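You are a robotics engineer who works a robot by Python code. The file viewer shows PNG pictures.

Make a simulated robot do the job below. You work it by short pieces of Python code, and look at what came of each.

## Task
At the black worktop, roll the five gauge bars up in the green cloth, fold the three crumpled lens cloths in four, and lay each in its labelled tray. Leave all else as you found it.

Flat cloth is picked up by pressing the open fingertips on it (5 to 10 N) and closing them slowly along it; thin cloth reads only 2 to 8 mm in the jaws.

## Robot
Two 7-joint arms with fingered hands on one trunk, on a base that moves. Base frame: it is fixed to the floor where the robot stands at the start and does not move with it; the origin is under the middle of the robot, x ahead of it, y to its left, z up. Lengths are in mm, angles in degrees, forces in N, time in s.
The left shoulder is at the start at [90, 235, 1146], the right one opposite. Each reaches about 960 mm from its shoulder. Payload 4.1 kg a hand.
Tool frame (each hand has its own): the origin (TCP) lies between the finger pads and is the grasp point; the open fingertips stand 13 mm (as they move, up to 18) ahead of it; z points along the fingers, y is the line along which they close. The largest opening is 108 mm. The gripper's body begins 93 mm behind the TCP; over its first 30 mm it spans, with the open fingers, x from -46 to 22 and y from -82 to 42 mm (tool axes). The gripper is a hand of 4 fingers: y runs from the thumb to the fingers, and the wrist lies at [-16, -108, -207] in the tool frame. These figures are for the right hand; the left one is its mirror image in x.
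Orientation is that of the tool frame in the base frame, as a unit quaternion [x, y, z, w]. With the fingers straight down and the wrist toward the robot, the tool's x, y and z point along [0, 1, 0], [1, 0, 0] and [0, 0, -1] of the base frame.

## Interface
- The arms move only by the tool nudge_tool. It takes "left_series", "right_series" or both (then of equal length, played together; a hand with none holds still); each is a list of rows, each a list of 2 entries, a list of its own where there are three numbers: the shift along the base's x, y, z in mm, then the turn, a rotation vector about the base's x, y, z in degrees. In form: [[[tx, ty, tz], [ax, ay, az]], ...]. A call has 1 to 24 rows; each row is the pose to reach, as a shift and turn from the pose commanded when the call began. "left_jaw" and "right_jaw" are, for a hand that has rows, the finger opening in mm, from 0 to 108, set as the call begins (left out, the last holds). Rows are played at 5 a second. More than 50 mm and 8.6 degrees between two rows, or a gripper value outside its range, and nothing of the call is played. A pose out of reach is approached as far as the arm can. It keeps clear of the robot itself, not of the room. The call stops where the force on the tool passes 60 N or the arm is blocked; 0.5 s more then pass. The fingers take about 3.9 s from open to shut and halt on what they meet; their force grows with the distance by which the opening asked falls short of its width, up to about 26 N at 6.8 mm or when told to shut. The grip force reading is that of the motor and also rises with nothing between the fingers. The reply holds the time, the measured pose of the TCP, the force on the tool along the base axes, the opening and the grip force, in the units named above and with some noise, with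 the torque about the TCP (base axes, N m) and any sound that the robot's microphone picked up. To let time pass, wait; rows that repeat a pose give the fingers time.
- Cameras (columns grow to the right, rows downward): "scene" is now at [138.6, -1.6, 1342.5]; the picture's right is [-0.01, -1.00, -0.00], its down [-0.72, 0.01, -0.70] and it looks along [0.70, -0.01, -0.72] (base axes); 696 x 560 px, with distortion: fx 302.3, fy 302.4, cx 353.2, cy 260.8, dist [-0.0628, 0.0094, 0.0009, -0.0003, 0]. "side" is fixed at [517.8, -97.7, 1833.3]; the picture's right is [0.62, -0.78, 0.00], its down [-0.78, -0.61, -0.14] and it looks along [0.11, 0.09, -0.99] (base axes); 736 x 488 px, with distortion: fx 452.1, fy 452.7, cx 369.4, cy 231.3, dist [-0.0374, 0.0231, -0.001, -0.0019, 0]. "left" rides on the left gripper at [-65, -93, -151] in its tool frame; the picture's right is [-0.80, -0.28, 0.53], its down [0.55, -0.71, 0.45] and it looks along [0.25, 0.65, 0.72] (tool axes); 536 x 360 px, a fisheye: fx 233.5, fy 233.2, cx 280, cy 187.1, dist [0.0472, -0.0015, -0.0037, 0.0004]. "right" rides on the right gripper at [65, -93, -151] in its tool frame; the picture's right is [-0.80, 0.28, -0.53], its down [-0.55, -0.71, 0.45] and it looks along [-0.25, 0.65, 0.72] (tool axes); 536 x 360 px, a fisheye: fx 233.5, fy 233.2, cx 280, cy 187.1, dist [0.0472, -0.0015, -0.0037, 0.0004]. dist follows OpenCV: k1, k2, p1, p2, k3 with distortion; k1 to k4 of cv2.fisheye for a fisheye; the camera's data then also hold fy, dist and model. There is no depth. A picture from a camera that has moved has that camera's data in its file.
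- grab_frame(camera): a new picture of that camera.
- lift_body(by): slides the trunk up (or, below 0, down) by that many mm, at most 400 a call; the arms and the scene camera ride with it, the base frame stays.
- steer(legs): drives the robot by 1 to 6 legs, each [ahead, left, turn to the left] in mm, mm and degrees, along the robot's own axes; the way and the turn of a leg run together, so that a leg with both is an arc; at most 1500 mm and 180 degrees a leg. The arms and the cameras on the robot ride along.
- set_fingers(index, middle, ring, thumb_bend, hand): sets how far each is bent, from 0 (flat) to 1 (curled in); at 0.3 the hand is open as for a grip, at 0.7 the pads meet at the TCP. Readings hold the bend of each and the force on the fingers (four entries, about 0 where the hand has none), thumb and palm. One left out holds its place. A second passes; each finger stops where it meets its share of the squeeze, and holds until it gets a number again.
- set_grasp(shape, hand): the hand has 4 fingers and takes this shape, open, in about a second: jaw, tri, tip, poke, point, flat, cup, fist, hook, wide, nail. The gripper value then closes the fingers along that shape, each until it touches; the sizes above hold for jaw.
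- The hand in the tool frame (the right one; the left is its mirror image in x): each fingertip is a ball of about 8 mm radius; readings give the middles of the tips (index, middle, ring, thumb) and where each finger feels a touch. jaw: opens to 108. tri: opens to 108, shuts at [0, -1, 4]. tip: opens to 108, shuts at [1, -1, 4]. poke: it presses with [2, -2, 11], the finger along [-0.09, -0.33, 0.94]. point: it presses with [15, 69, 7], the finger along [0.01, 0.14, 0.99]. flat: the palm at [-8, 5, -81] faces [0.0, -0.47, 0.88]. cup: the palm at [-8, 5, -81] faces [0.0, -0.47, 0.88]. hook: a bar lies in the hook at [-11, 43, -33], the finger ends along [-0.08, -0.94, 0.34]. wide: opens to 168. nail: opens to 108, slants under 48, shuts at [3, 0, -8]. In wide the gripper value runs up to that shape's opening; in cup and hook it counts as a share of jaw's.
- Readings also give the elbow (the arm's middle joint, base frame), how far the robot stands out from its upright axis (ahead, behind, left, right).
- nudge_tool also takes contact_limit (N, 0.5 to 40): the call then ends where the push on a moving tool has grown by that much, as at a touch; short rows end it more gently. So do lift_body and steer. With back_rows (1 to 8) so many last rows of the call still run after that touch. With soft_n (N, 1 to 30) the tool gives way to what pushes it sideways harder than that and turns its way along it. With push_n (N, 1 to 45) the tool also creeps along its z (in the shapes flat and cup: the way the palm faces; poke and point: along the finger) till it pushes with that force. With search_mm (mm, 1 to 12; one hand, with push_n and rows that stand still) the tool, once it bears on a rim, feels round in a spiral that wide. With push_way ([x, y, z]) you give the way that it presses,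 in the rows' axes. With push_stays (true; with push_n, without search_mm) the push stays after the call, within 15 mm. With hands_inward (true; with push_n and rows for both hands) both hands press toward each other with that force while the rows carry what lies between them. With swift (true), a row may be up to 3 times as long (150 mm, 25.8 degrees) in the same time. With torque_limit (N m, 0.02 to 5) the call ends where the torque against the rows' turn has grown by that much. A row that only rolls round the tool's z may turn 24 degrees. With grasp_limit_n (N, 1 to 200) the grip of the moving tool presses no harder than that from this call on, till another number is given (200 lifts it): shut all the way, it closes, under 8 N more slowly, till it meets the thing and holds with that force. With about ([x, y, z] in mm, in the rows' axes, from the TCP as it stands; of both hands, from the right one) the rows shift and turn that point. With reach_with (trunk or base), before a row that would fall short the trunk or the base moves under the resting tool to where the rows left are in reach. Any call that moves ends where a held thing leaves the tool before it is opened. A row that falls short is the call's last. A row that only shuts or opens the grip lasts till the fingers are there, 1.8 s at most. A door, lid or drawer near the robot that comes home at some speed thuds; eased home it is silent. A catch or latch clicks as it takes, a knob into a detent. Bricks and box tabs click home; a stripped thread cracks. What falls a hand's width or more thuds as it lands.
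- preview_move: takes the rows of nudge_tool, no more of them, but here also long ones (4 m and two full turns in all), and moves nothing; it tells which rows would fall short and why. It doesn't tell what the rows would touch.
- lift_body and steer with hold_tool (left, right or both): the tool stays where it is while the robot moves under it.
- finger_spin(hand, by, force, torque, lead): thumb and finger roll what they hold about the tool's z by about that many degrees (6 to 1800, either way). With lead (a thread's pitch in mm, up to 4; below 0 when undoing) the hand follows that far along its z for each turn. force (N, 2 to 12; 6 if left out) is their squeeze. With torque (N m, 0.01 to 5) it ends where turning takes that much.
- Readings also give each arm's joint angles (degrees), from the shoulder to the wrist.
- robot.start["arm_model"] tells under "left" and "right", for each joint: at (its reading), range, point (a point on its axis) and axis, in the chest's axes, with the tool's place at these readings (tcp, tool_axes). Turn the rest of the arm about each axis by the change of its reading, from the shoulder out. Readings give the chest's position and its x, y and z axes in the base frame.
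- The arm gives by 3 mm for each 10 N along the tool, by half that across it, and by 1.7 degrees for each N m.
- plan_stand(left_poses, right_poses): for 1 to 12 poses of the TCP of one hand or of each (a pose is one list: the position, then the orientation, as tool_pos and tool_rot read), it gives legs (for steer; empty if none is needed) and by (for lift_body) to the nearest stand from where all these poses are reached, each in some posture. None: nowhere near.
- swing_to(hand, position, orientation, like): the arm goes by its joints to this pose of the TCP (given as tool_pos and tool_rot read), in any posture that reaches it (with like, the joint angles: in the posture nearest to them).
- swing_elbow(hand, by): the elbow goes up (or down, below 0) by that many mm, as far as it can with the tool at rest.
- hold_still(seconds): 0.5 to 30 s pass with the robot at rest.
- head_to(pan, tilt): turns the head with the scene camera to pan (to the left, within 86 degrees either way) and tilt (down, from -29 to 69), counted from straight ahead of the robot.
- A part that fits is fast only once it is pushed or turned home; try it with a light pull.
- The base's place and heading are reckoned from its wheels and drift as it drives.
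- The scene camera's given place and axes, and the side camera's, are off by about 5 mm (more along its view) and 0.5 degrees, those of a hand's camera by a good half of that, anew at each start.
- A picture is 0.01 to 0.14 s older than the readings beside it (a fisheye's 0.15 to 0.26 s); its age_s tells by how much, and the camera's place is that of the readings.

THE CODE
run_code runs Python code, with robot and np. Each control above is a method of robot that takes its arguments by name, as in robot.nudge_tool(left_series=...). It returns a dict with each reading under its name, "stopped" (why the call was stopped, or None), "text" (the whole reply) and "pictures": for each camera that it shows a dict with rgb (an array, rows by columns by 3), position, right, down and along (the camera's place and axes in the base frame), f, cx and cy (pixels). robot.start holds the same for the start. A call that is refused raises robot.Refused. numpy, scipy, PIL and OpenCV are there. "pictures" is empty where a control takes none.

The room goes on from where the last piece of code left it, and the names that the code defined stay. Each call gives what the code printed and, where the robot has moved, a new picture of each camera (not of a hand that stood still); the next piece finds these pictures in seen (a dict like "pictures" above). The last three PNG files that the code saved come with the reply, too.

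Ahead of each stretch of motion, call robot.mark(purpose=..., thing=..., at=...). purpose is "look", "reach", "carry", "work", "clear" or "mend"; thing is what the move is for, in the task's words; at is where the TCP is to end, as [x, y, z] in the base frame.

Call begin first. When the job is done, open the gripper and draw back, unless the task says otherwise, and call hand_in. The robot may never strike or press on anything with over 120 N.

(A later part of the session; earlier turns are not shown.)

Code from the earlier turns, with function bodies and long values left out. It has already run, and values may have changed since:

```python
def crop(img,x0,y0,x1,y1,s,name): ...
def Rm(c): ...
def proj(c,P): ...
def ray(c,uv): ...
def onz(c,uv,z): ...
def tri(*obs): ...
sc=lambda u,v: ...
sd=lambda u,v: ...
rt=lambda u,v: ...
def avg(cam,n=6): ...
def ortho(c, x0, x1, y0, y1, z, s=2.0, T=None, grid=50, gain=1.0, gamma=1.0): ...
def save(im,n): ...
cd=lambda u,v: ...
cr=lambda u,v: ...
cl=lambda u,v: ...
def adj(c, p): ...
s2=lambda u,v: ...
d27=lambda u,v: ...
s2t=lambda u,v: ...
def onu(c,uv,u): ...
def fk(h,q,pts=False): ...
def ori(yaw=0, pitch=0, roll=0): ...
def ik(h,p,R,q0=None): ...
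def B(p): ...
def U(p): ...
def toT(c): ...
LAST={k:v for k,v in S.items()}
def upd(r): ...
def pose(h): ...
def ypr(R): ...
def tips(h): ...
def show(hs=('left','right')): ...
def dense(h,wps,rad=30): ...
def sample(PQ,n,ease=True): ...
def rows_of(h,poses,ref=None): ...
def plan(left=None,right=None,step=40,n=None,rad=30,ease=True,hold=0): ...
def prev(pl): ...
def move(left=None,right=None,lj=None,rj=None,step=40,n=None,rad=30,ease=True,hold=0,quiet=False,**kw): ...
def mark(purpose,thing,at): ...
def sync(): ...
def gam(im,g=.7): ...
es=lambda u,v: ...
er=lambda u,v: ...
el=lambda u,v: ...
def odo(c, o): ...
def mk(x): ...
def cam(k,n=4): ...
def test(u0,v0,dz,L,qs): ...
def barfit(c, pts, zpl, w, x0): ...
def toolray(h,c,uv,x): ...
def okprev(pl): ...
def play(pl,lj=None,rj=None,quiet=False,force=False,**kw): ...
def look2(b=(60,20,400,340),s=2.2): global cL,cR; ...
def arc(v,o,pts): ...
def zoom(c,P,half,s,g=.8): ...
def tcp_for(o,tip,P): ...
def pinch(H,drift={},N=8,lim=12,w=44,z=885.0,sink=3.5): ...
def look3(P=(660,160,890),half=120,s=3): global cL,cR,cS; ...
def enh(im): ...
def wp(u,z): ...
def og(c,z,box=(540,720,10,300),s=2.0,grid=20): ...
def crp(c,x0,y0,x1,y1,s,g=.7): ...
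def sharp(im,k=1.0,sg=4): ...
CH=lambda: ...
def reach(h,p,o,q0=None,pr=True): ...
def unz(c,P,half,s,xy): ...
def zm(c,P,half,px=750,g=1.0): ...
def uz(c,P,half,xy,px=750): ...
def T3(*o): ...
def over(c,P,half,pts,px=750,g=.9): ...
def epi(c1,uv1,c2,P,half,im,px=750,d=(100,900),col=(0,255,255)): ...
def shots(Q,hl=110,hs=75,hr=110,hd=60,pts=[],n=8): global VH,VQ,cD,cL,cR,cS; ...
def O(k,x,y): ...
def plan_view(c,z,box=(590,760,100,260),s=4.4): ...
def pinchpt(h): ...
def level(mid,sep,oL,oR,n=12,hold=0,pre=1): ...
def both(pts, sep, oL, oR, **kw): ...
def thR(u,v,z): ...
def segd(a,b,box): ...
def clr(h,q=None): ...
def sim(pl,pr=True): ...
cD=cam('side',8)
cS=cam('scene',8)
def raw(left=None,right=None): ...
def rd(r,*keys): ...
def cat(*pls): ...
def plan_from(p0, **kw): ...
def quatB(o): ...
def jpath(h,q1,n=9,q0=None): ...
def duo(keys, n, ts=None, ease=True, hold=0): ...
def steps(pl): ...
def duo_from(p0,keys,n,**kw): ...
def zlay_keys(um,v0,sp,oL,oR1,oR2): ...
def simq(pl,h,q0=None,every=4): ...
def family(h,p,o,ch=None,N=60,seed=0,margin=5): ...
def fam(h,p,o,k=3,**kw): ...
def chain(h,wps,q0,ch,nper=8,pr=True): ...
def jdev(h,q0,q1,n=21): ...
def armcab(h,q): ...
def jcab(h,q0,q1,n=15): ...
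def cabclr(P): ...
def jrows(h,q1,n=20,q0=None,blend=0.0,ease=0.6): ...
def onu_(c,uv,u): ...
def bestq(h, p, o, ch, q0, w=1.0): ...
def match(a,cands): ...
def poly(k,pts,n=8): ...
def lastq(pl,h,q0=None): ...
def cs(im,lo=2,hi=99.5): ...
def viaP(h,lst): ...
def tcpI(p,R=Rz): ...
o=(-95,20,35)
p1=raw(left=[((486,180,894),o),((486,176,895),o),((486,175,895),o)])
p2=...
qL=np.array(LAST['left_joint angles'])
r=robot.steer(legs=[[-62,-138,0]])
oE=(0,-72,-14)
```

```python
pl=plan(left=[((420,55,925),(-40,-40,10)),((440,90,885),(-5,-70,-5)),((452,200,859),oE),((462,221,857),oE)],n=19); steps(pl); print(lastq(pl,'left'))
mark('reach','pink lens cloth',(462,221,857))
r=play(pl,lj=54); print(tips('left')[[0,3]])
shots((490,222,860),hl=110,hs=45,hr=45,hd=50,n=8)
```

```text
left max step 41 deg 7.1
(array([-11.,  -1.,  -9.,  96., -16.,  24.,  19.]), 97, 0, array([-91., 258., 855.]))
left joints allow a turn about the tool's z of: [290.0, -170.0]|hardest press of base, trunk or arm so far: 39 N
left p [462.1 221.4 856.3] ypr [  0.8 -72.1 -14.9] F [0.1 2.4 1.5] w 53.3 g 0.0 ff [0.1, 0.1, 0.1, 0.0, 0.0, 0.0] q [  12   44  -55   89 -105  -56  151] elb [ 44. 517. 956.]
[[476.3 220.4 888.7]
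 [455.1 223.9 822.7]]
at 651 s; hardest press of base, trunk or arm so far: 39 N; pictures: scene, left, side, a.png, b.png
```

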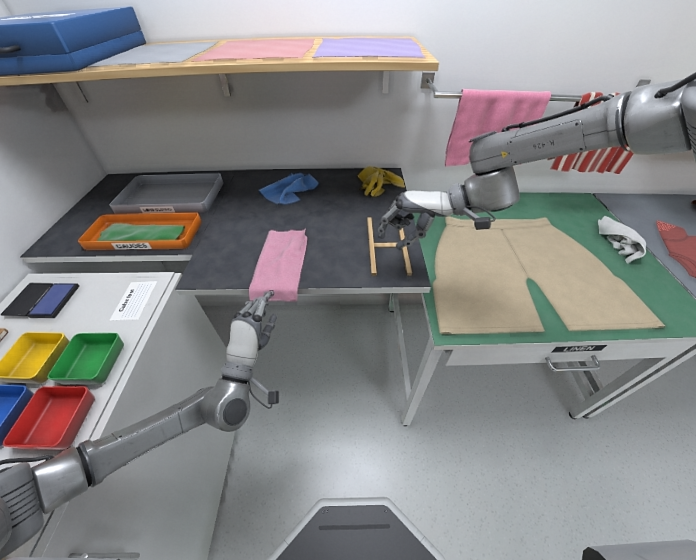

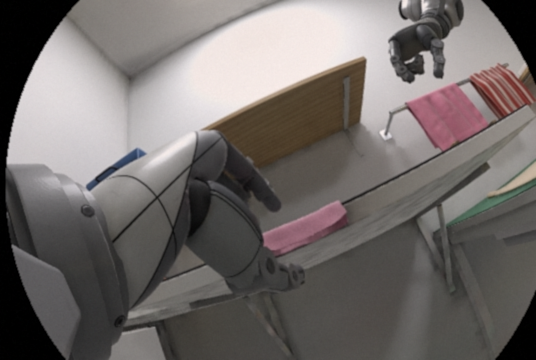

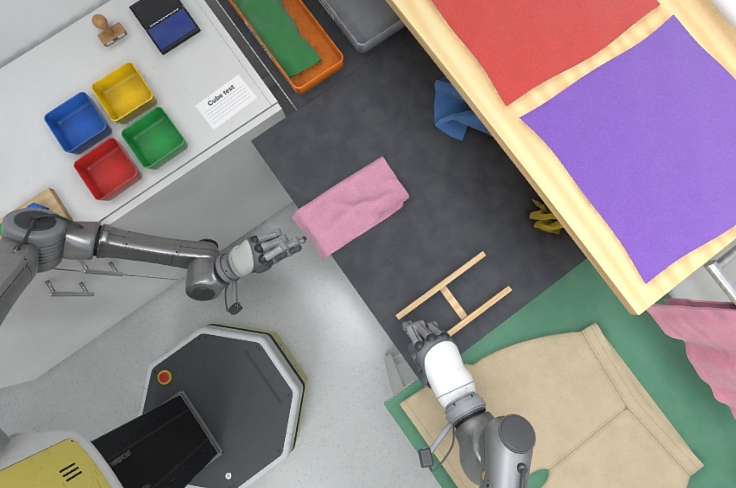

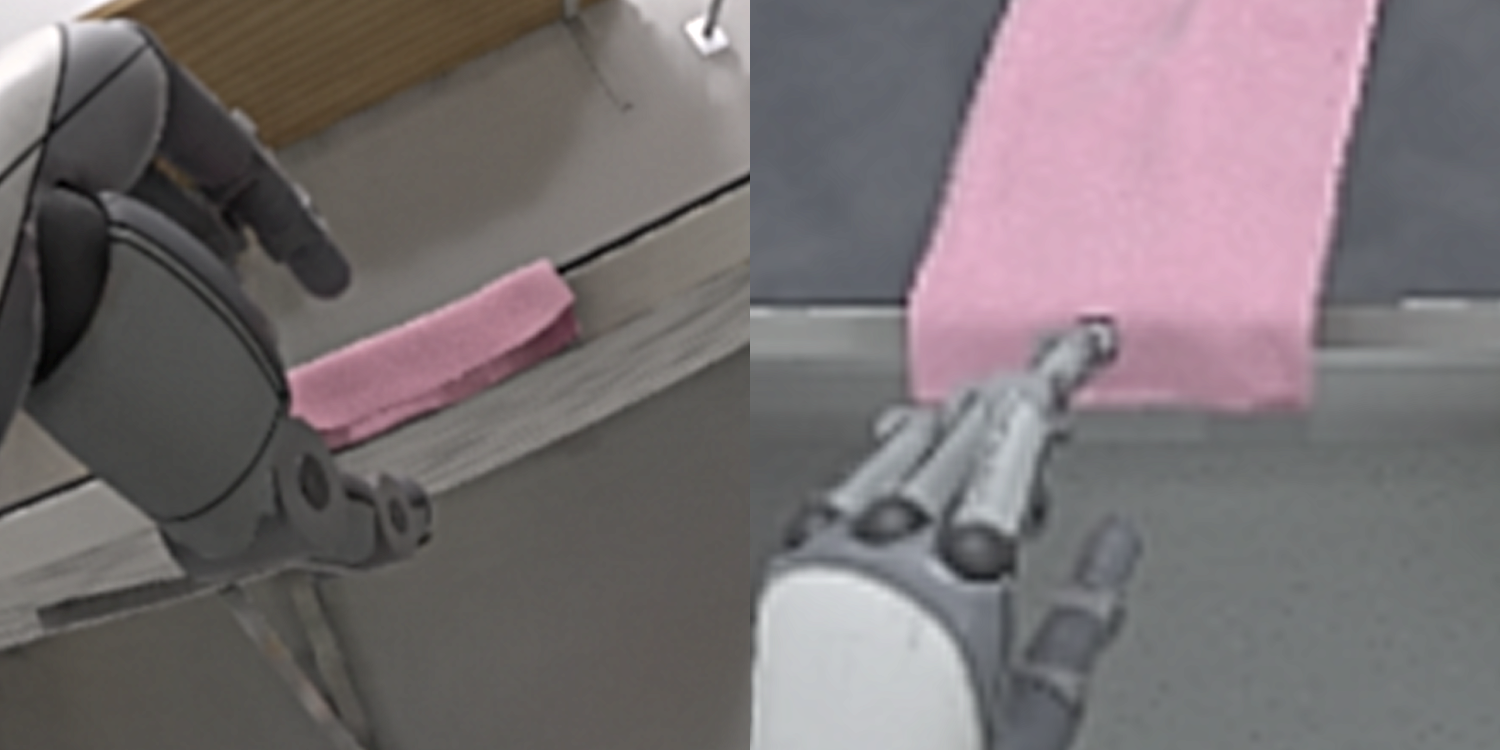

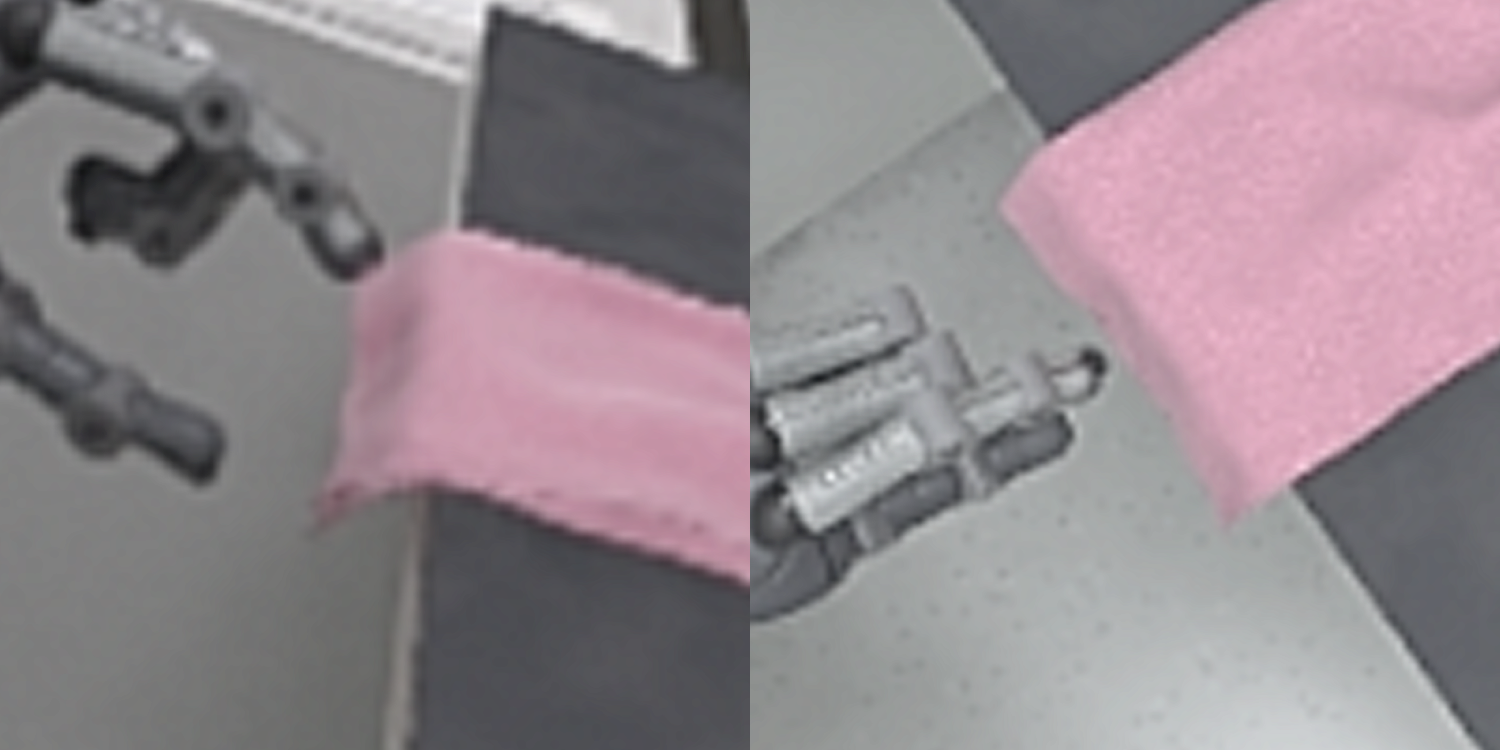

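```python
p1=plan(left=[((504,221,857),oE)],n=4)
r=play(p1,quiet=True); print(tips('left')[[0,3]])
P0=np.array([504,221,857.]); P1=np.array([495,221,879.])
mark('work','pink lens cloth',P1)
r=play(raw(left=[(P0+(P1-P0)*min(1,(i+1)/9),oE) for i in range(11)]),lj=0,grasp_limit_n=12)
print(tips('left')[[0,3]])
shots((495,222,872),hl=110,hs=45,hr=45,hd=50,n=6)
```

```text
[[518.6 220.6 889.4]
 [497.5 224.1 823.4]]
left joints allow a turn about the tool's z of: [300.0, -160.0]|hardest press of base, trunk or arm so far: 39 N
left p [495.5 221.7 878.6] ypr [  0.9 -72.1 -14.8] F [-2.9 -0.6  1.1] w 0.0 g 4.9 ff [0.0, 0.0, 0.0, 0.0, 0.0, 0.1] q [  15   44  -54   89 -102  -53  150] elb [ 64. 515. 962.]
[[500.6 218.5 882. ]
 [495.7 219.9 867.7]]
at 654 s; hardest press of base, trunk or arm so far: 39 N; pictures: scene, left, side, a.png, b.png
```

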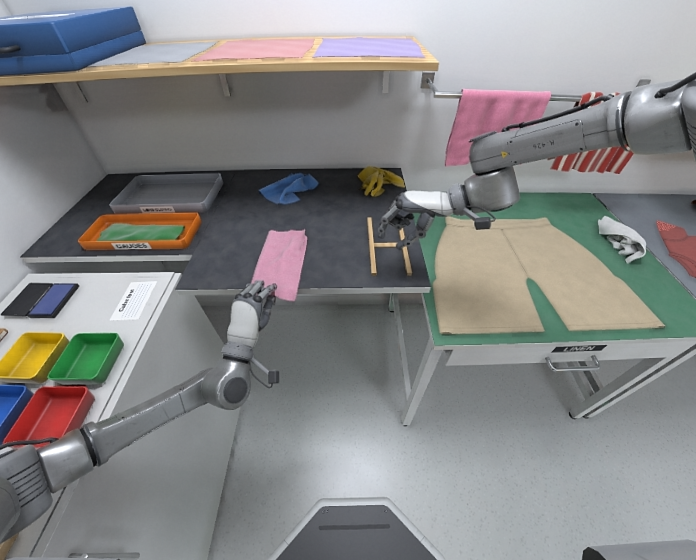

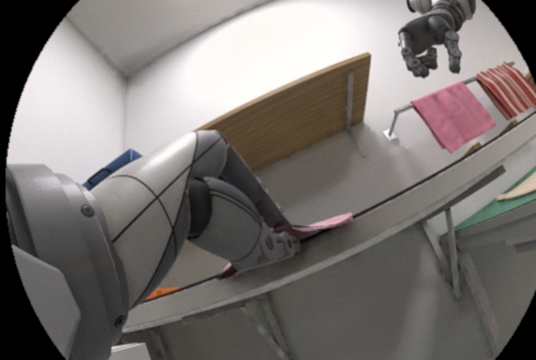

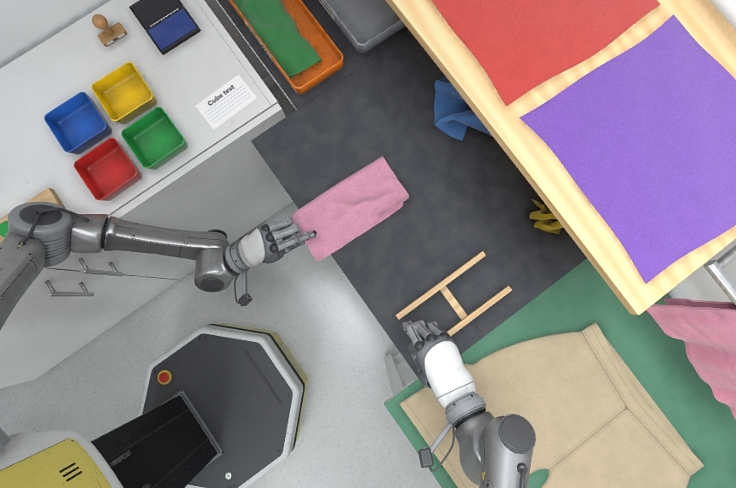

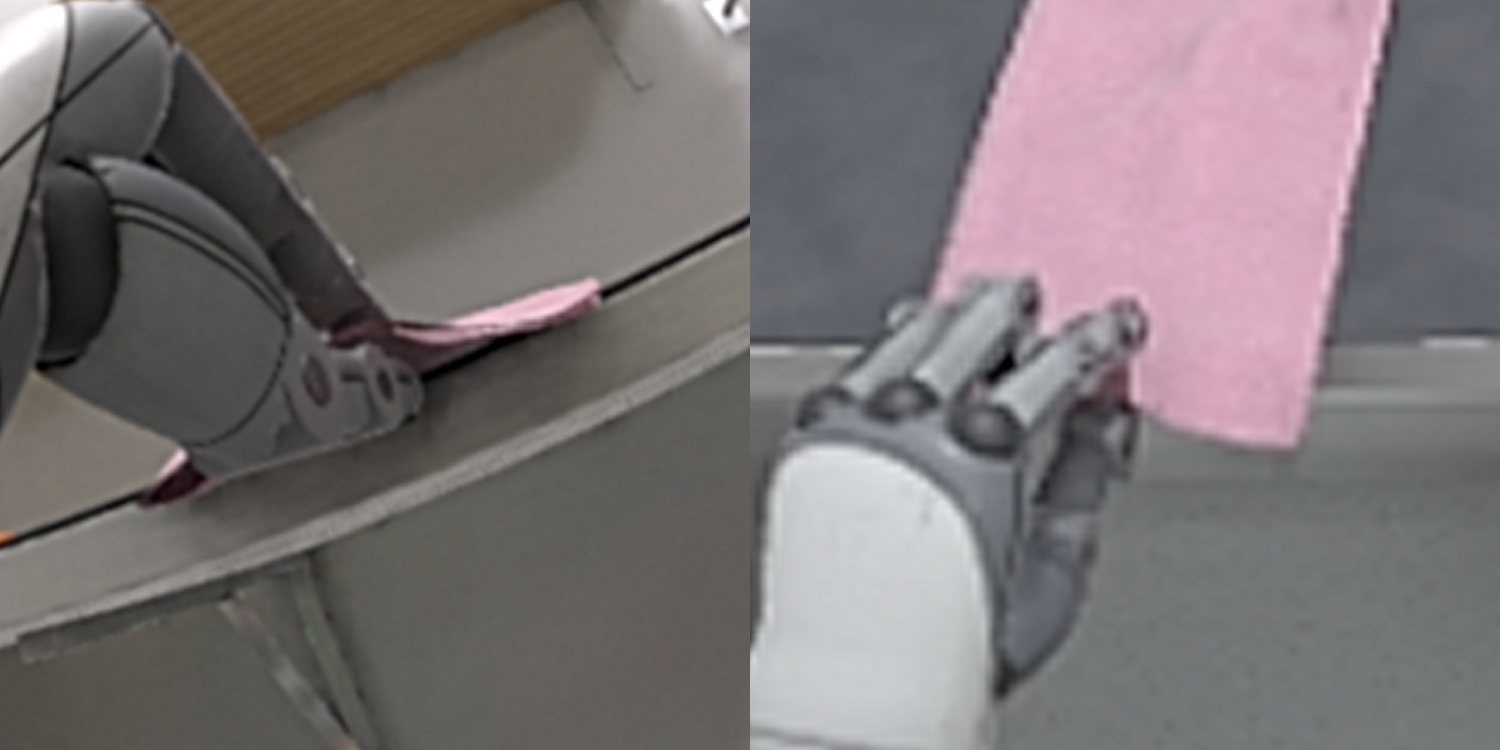

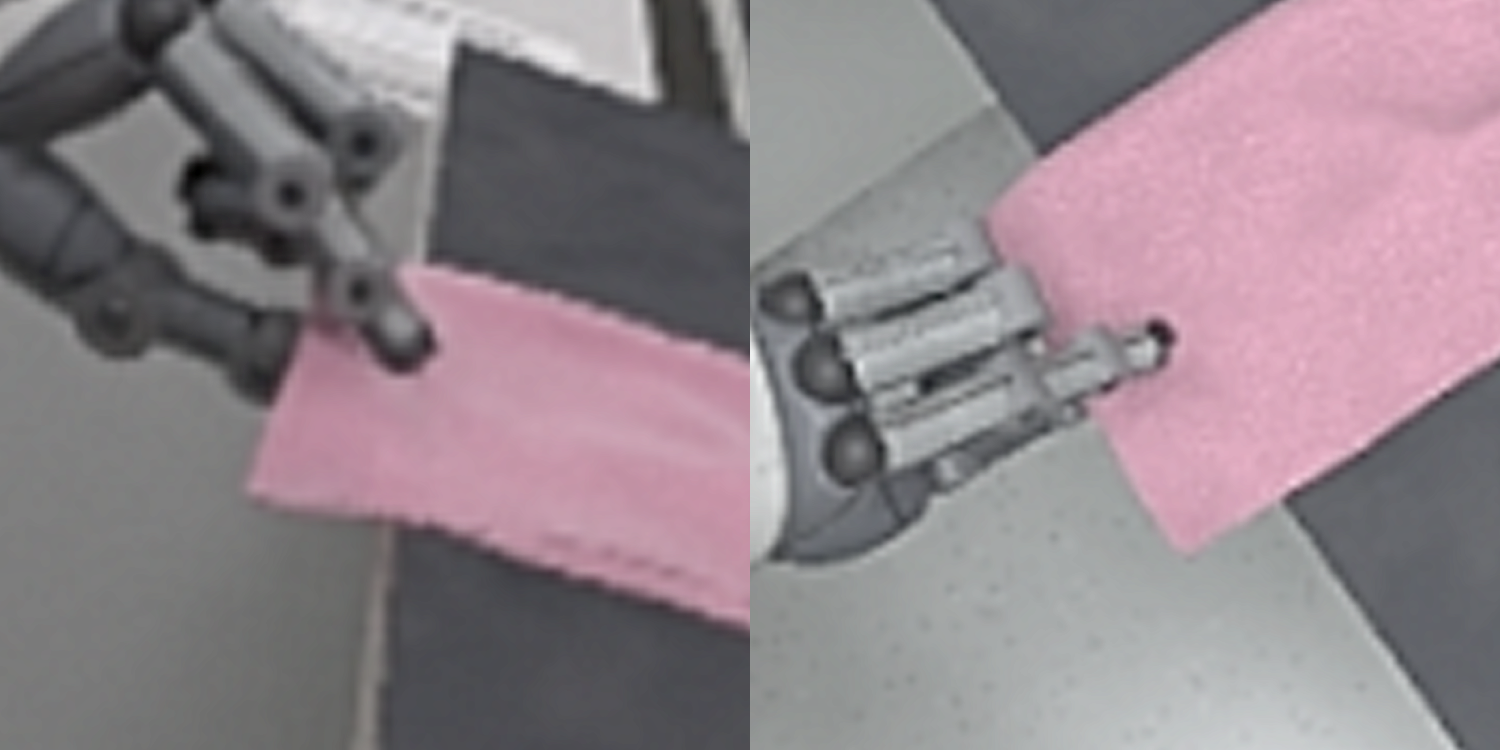

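```python
pl=plan(left=[((498,221,895),(0,-57,-14)),((506,221,922),(0,-34,-14)),((503,221,958),(0,-14,-14)),((474,221,987),(0,-7,-14)),((440,221,998),(0,-6,-14))],n=16,rad=15)
steps(pl); simq(pl,'left',every=1); print(lastq(pl,'left')); print(okprev(pl))
```

```text
left max step 29 deg 5.1
0 [495. 221. 880.] [  15.   45.  -53.   90. -100.  -52.  149.] err 0 clr 486
1 [496. 221. 884.] [ 14.  46. -52.  93. -95. -48. 144.] err 0 clr 482
2 [497. 221. 890.] [ 13.  47. -51.  97. -87. -44. 138.] err 0 clr 477
3 [498. 221. 895.] [ 14.  48. -51. 101. -76. -41. 129.] err 0 clr 472
4 [500. 221. 901.] [ 15.  50. -53. 105. -64. -42. 121.] err 0 clr 466
5 [502. 221. 907.] [ 18.  52. -56. 109. -52. -44. 114.] err 0 clr 460
6 [503. 221. 913.] [ 22.  54. -58. 113. -41. -46. 108.] err 0 clr 455
7 [505. 221. 919.] [ 26.  57. -61. 116. -31. -49. 104.] err 0 clr 449
8 [506. 221. 927.] [ 30.  59. -63. 119. -20. -51. 101.] err 0 clr 442
9 [505. 221. 936.] [ 34.  61. -64. 122. -10. -54.  99.] err 0 clr 435
10 [504. 221. 945.] [ 38.  63. -66. 125.  -0. -56.  96.] err 0 clr 428
11 [503. 221. 955.] [ 43.  64. -66. 126.  10. -57.  94.] err 0 clr 417
12 [490. 221. 971.] [ 47.  67. -67. 129.  20. -60.  93.] err 0 clr 411
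13 [468. 221. 988.] [ 50.  69. -66. 134.  27. -63.  92.] err 0 clr 414
14 [447. 221. 996.] [ 50.  71. -66. 138.  28. -65.  94.] err 0 clr 426
15 [440. 221. 998.] [ 49.  72. -66. 139.  28. -65.  94.] err 0 clr 431
(array([ 49.,  72., -66., 139.,  28., -65.,  94.]), 94, 0, array([ 165.,  594., 1188.]))
True
at 654 s; hardest press of base, trunk or arm so far: 39 N; pictures: scene, side
```

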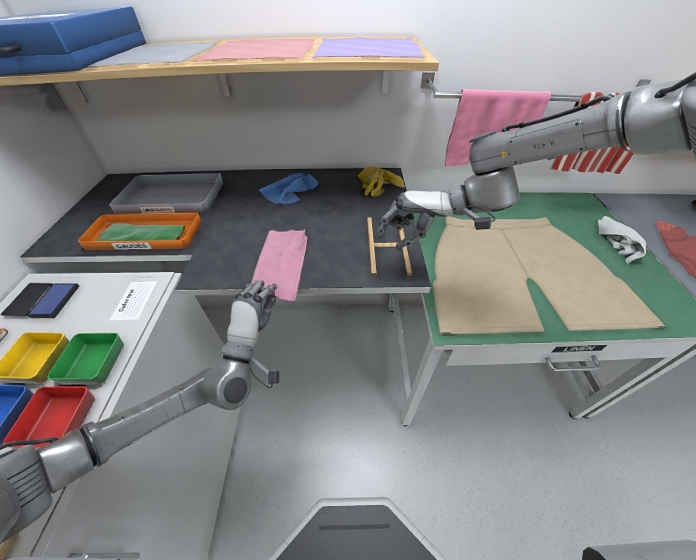

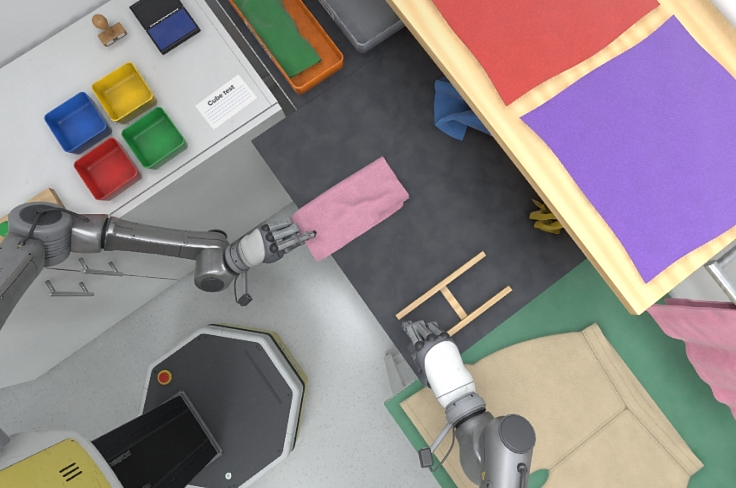

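```python
mark('work','pink lens cloth',(440,221,998))
r=play(pl)
shots((510,225,925),hl=150,hs=70,hr=70,hd=70,n=5)
save(np.hstack([ortho(cS,450,700,120,340,876,s=3,gamma=.8,grid=25),ortho(cD,450,700,120,340,876,s=3,gamma=1,grid=25)]),'c.png')
```

```text
left joints allow a turn about the tool's z of: [50.0, -80.0]|hardest press of base, trunk or arm so far: 39 N
left p [440.1 222.2 997.6] ypr [ -0.   -6.  -14.1] F [ 0.1  0.5 -1.6] w 0.0 g 12.3 ff [0.0, 0.0, 0.0, 0.0, 0.0, 0.0] q [ 46  70 -60 140  29 -68  91] elb [ 157.  594. 1169.]
at 658 s; hardest press of base, trunk or arm so far: 39 N; pictures: scene, left, side, a.png, b.png, c.png
```

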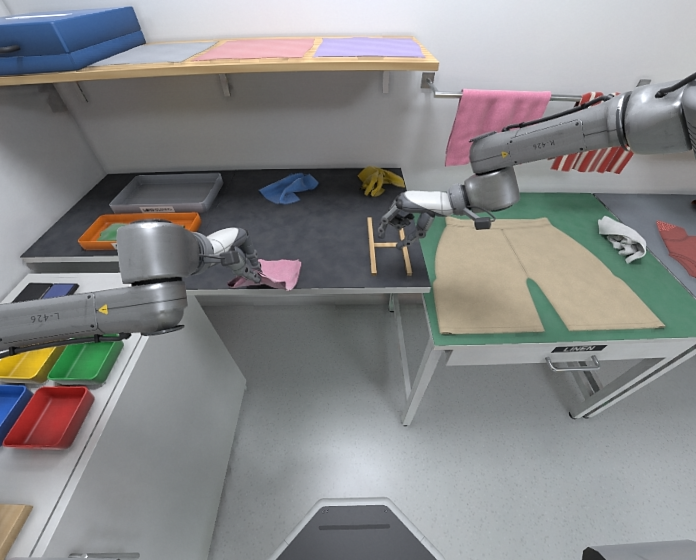

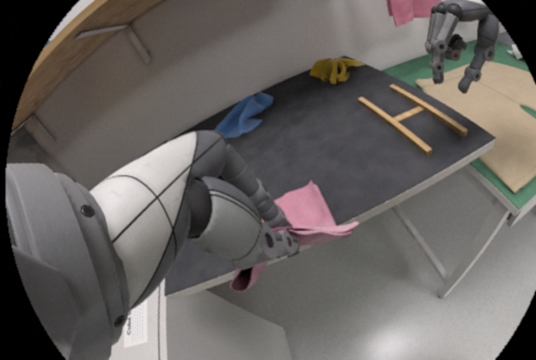

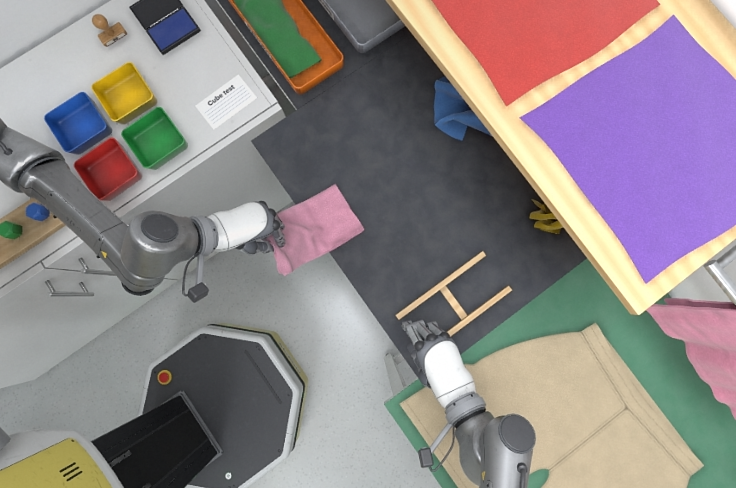

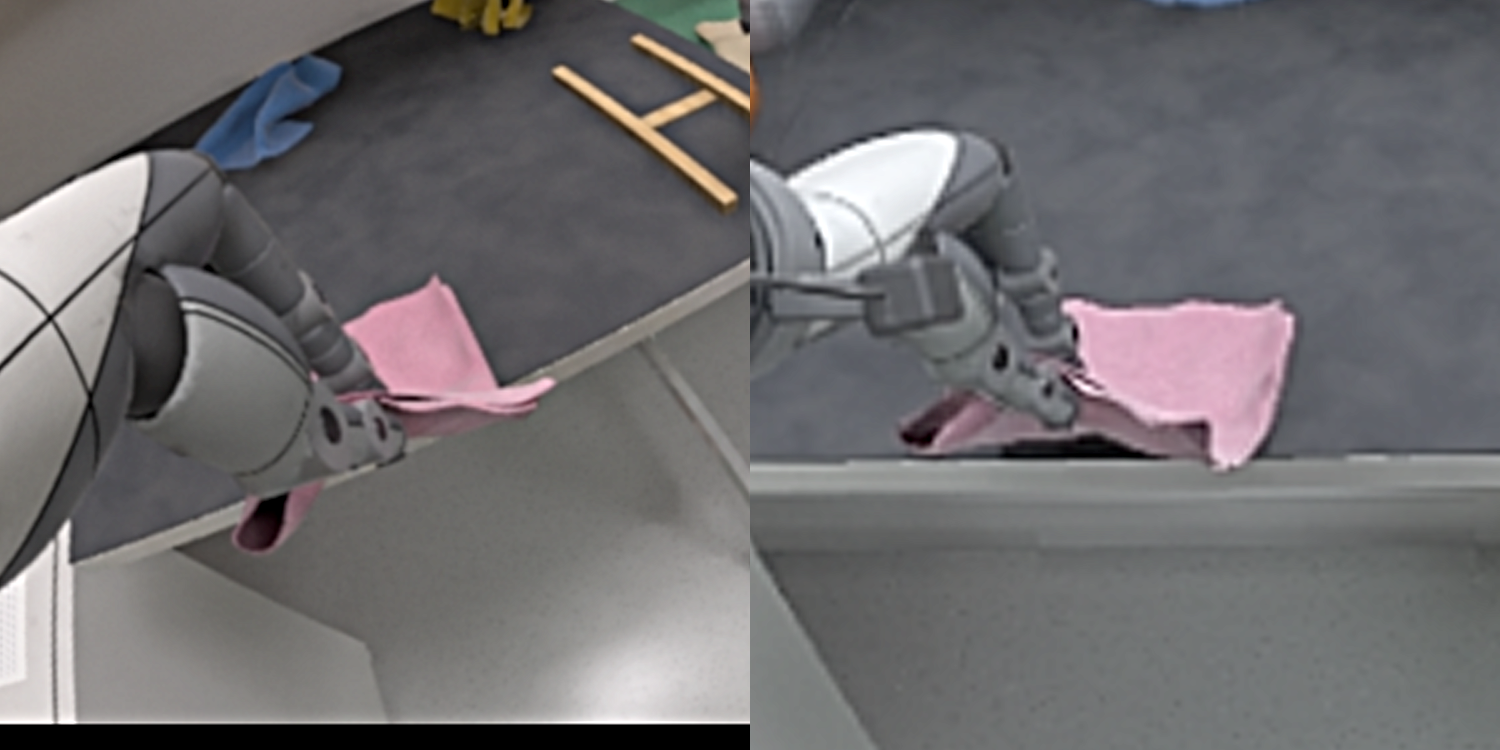

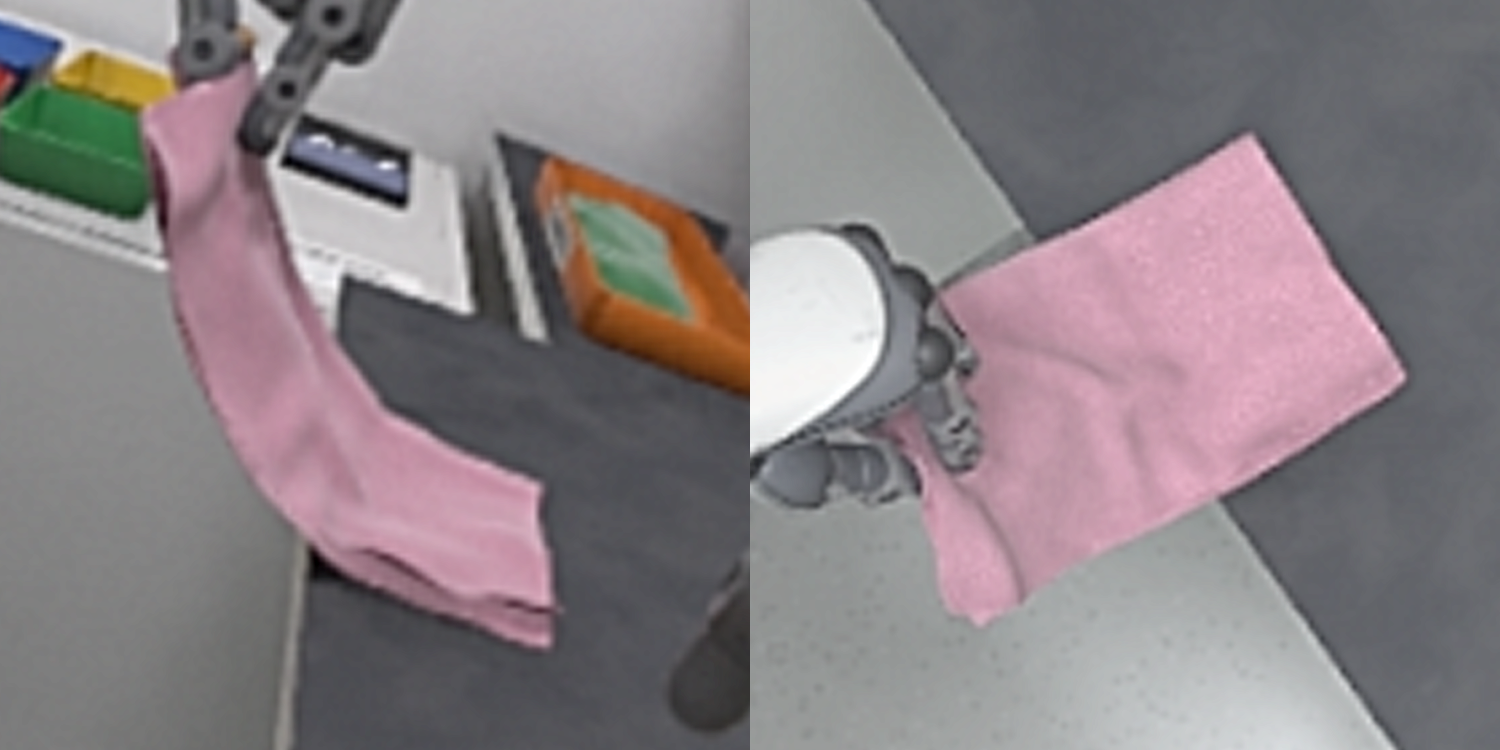

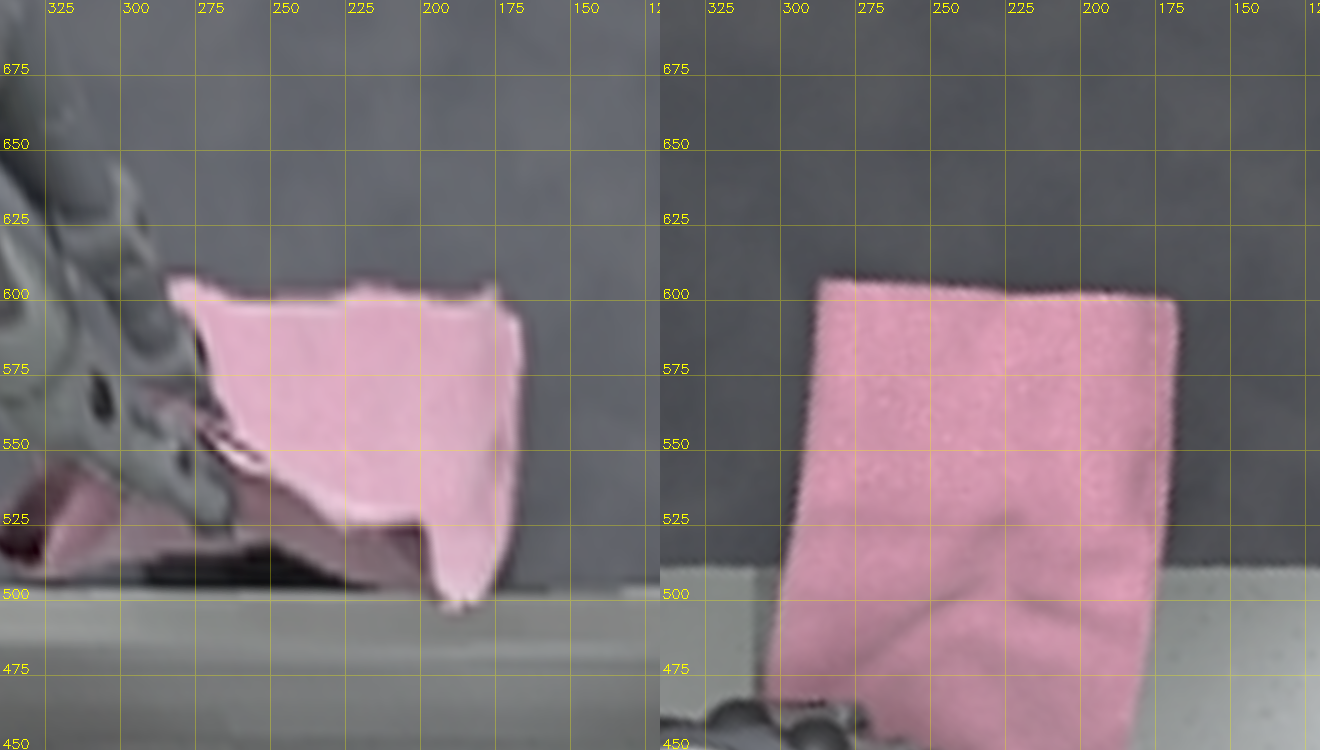

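```python
wl=[((480,221,992),(0,-2,-14)),((510,221,976),(0,3,-14)),((532,221,961),(0,8,-14)),((552,221,945),(0,13,-14)),((567,221,924),(0,17,-14)),((577,221,904),(0,19,-14)),((582,221,893),(0,20,-14))]
pl=plan(left=wl,n=12,rad=15); sim(pl)
mark('work','pink lens cloth',(582,221,893))
r=play(pl)
shots((550,225,885),hl=130,hs=50,hr=60,hd=55,n=6)
save(np.hstack([ortho(cS,450,650,130,330,880,s=3.6,gamma=.8,grid=25),ortho(cD,450,650,130,330,880,s=3.6,gamma=1,grid=25)]),'c.png')
```

```text
left min shelf clearance of arm axis 278 ik err 0 end q [ 60  50 -66  92  68 -64  61] elbow [ 272.  488. 1151.] lowest elbow 1151
left joints allow a turn about the tool's z of: [90.0, -100.0]|hardest press of base, trunk or arm so far: 39 N
left p [582.6 222.  892.5] ypr [  0.   19.8 -13.8] F [-2.1  2.6  1.3] w 0.0 g 11.8 ff [0.0, 0.0, 0.1, 0.0, 0.1, 0.0] q [ 61  51 -67  93  68 -63  62] elb [ 269.  492. 1158.]
at 661 s; hardest press of base, trunk or arm so far: 39 N; pictures: scene, left, side, a.png, b.png, c.png
```

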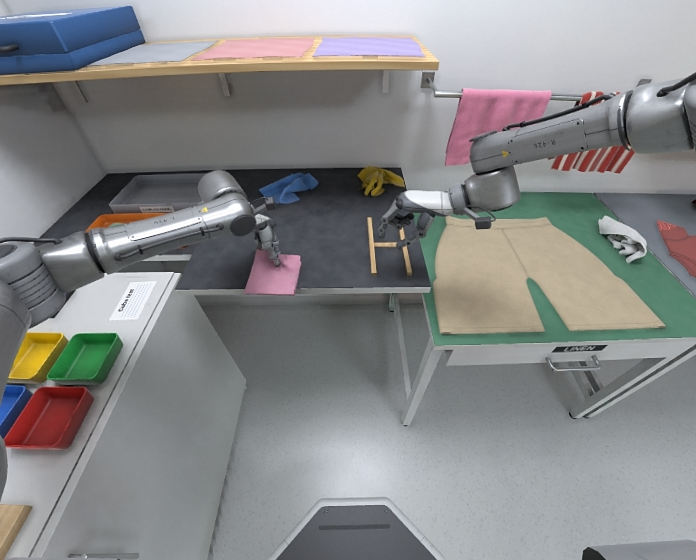

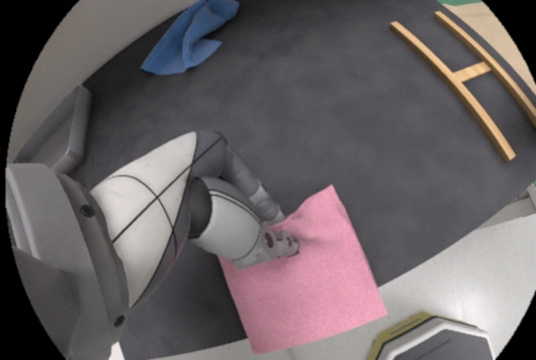

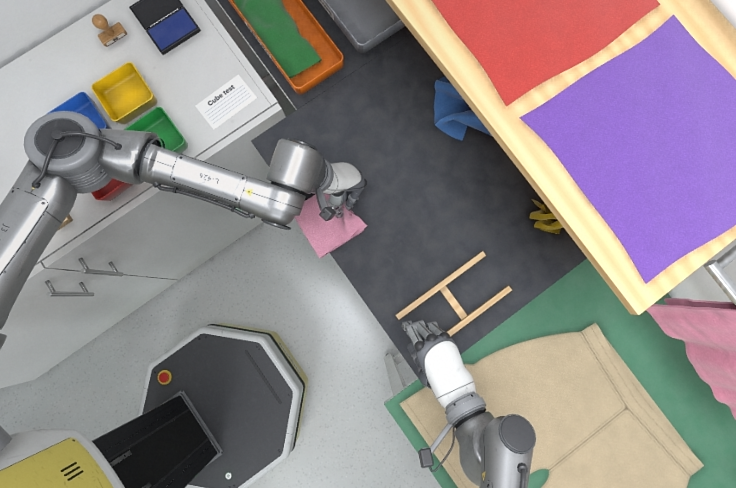

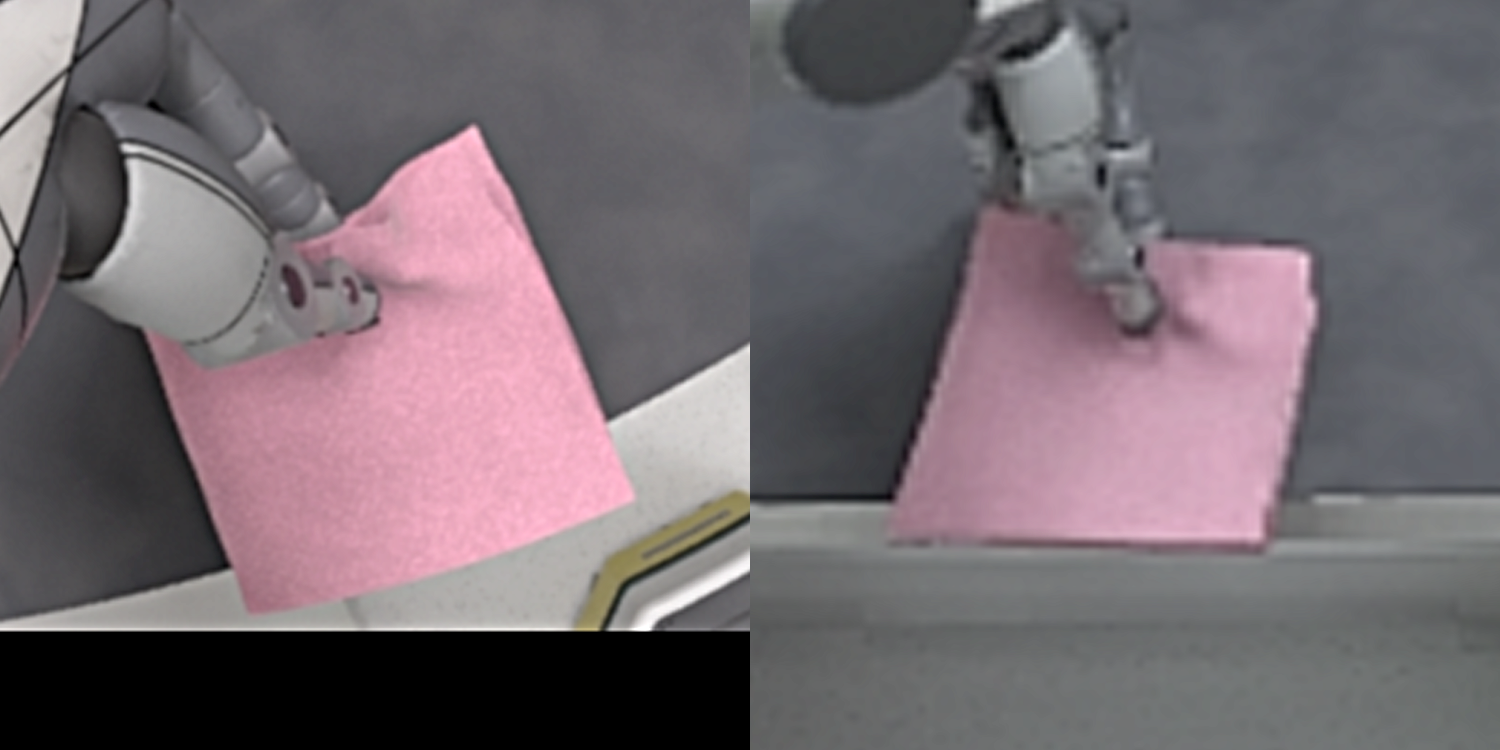

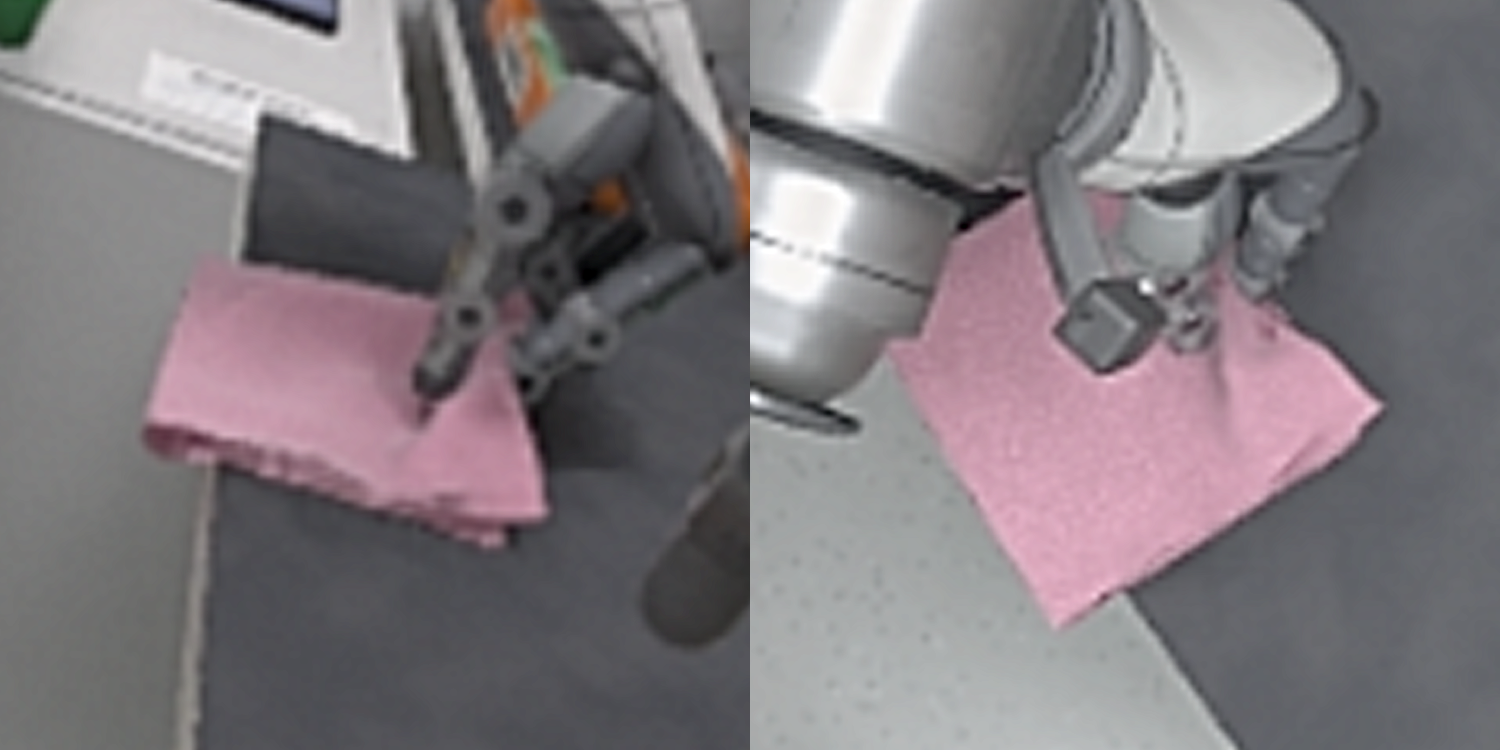

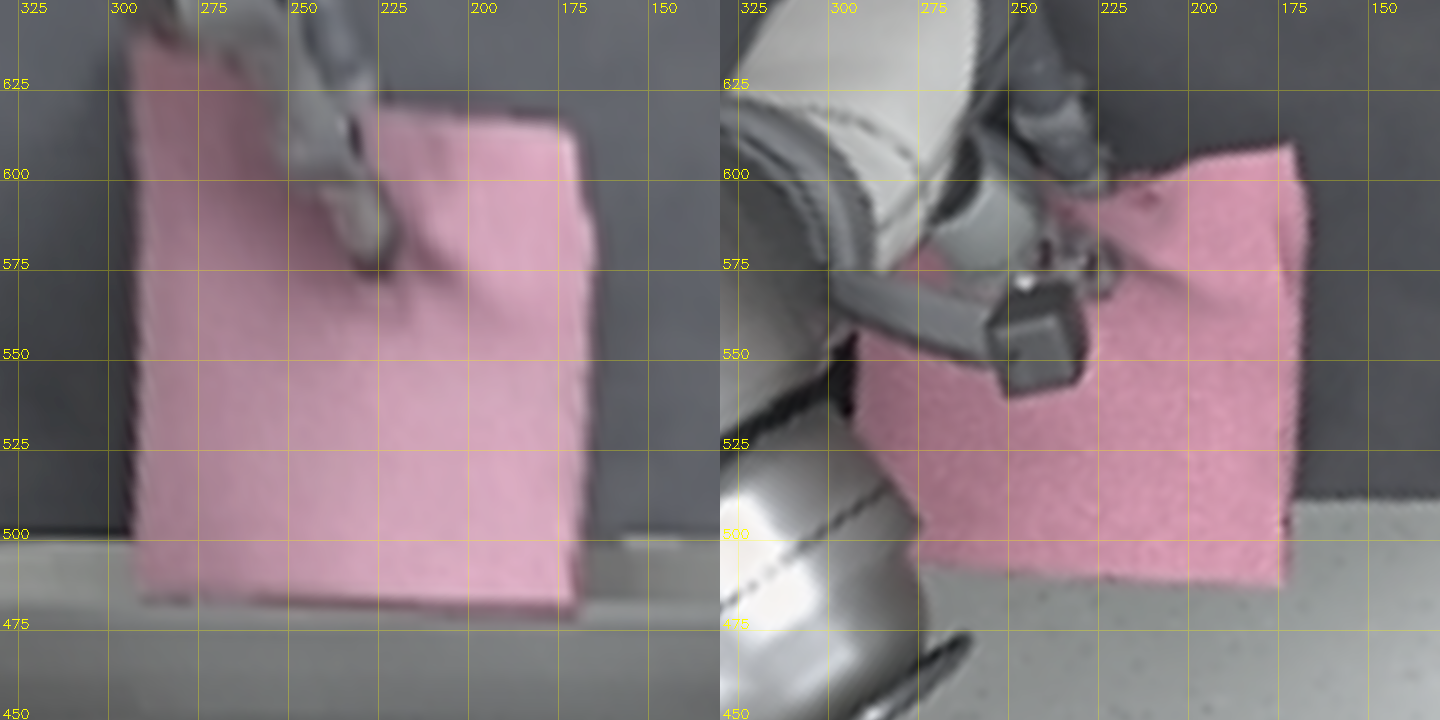

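```python
p0=raw(left=[((578,221,893),(0,20,-14)),((575,221,893),(0,20,-14))])
p1=raw(left=[((576,221,893.5),(0,17,-14)),((579,221,895),(0,12,-14)),((583,221,897),(0,6,-14)),((588,221,900),(0,0,-14)),((592,221,905),(0,-5,-14)),((594,221,914),(0,-10,-14)),((590,221,927),(0,-15,-14))])
p2=plan_from(p1,left=[((560,221,948),(0,-26,-14)),((500,220,945),(0,-45,-14)),((460,219,908),(0,-63,-14)),((460,218,878),oE)],n=13,rad=25)
pl=cat(p1,p2); steps(cat(p0,pl)); print(lastq(cat(p0,pl),'left')); print(okprev(cat(p0,pl)))
r=play(p0,quiet=True)
mark('reach','pink lens cloth',(460,218,878))
r=play(pl,lj=40); print(tips('left')[[0,3]])
shots((520,225,880),hl=110,hs=50,hr=50,hd=55,n=6)
save(np.hstack([ortho(cS,450,650,130,330,880,s=3.6,gamma=.8,grid=25),ortho(cD,450,650,130,330,880,s=3.6,gamma=1,grid=25)]),'c.png')
```

```text
left max step 17 deg 6.0
(array([   9.,   44.,  -51.,   93., -105.,  -52.,  148.]), 87, 0, array([ 34., 518., 952.]))
True
left joints allow a turn about the tool's z of: [290.0, -130.0]|hardest press of base, trunk or arm so far: 39 N
left p [460.1 218.5 877.9] ypr [  0.4 -72.1 -14.5] F [-1.2  1.   1. ] w 39.3 g 0.0 ff [0.0, 0.1, 0.1, 0.0, 0.0, 0.0] q [   7   42  -46   94 -109  -49  150] elb [ 17. 510. 942.]
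[[472.4 217.5 903.6]
 [454.9 219.7 849.6]]
at 667 s; hardest press of base, trunk or arm so far: 39 N; pictures: scene, left, side, a.png, b.png, c.png
```

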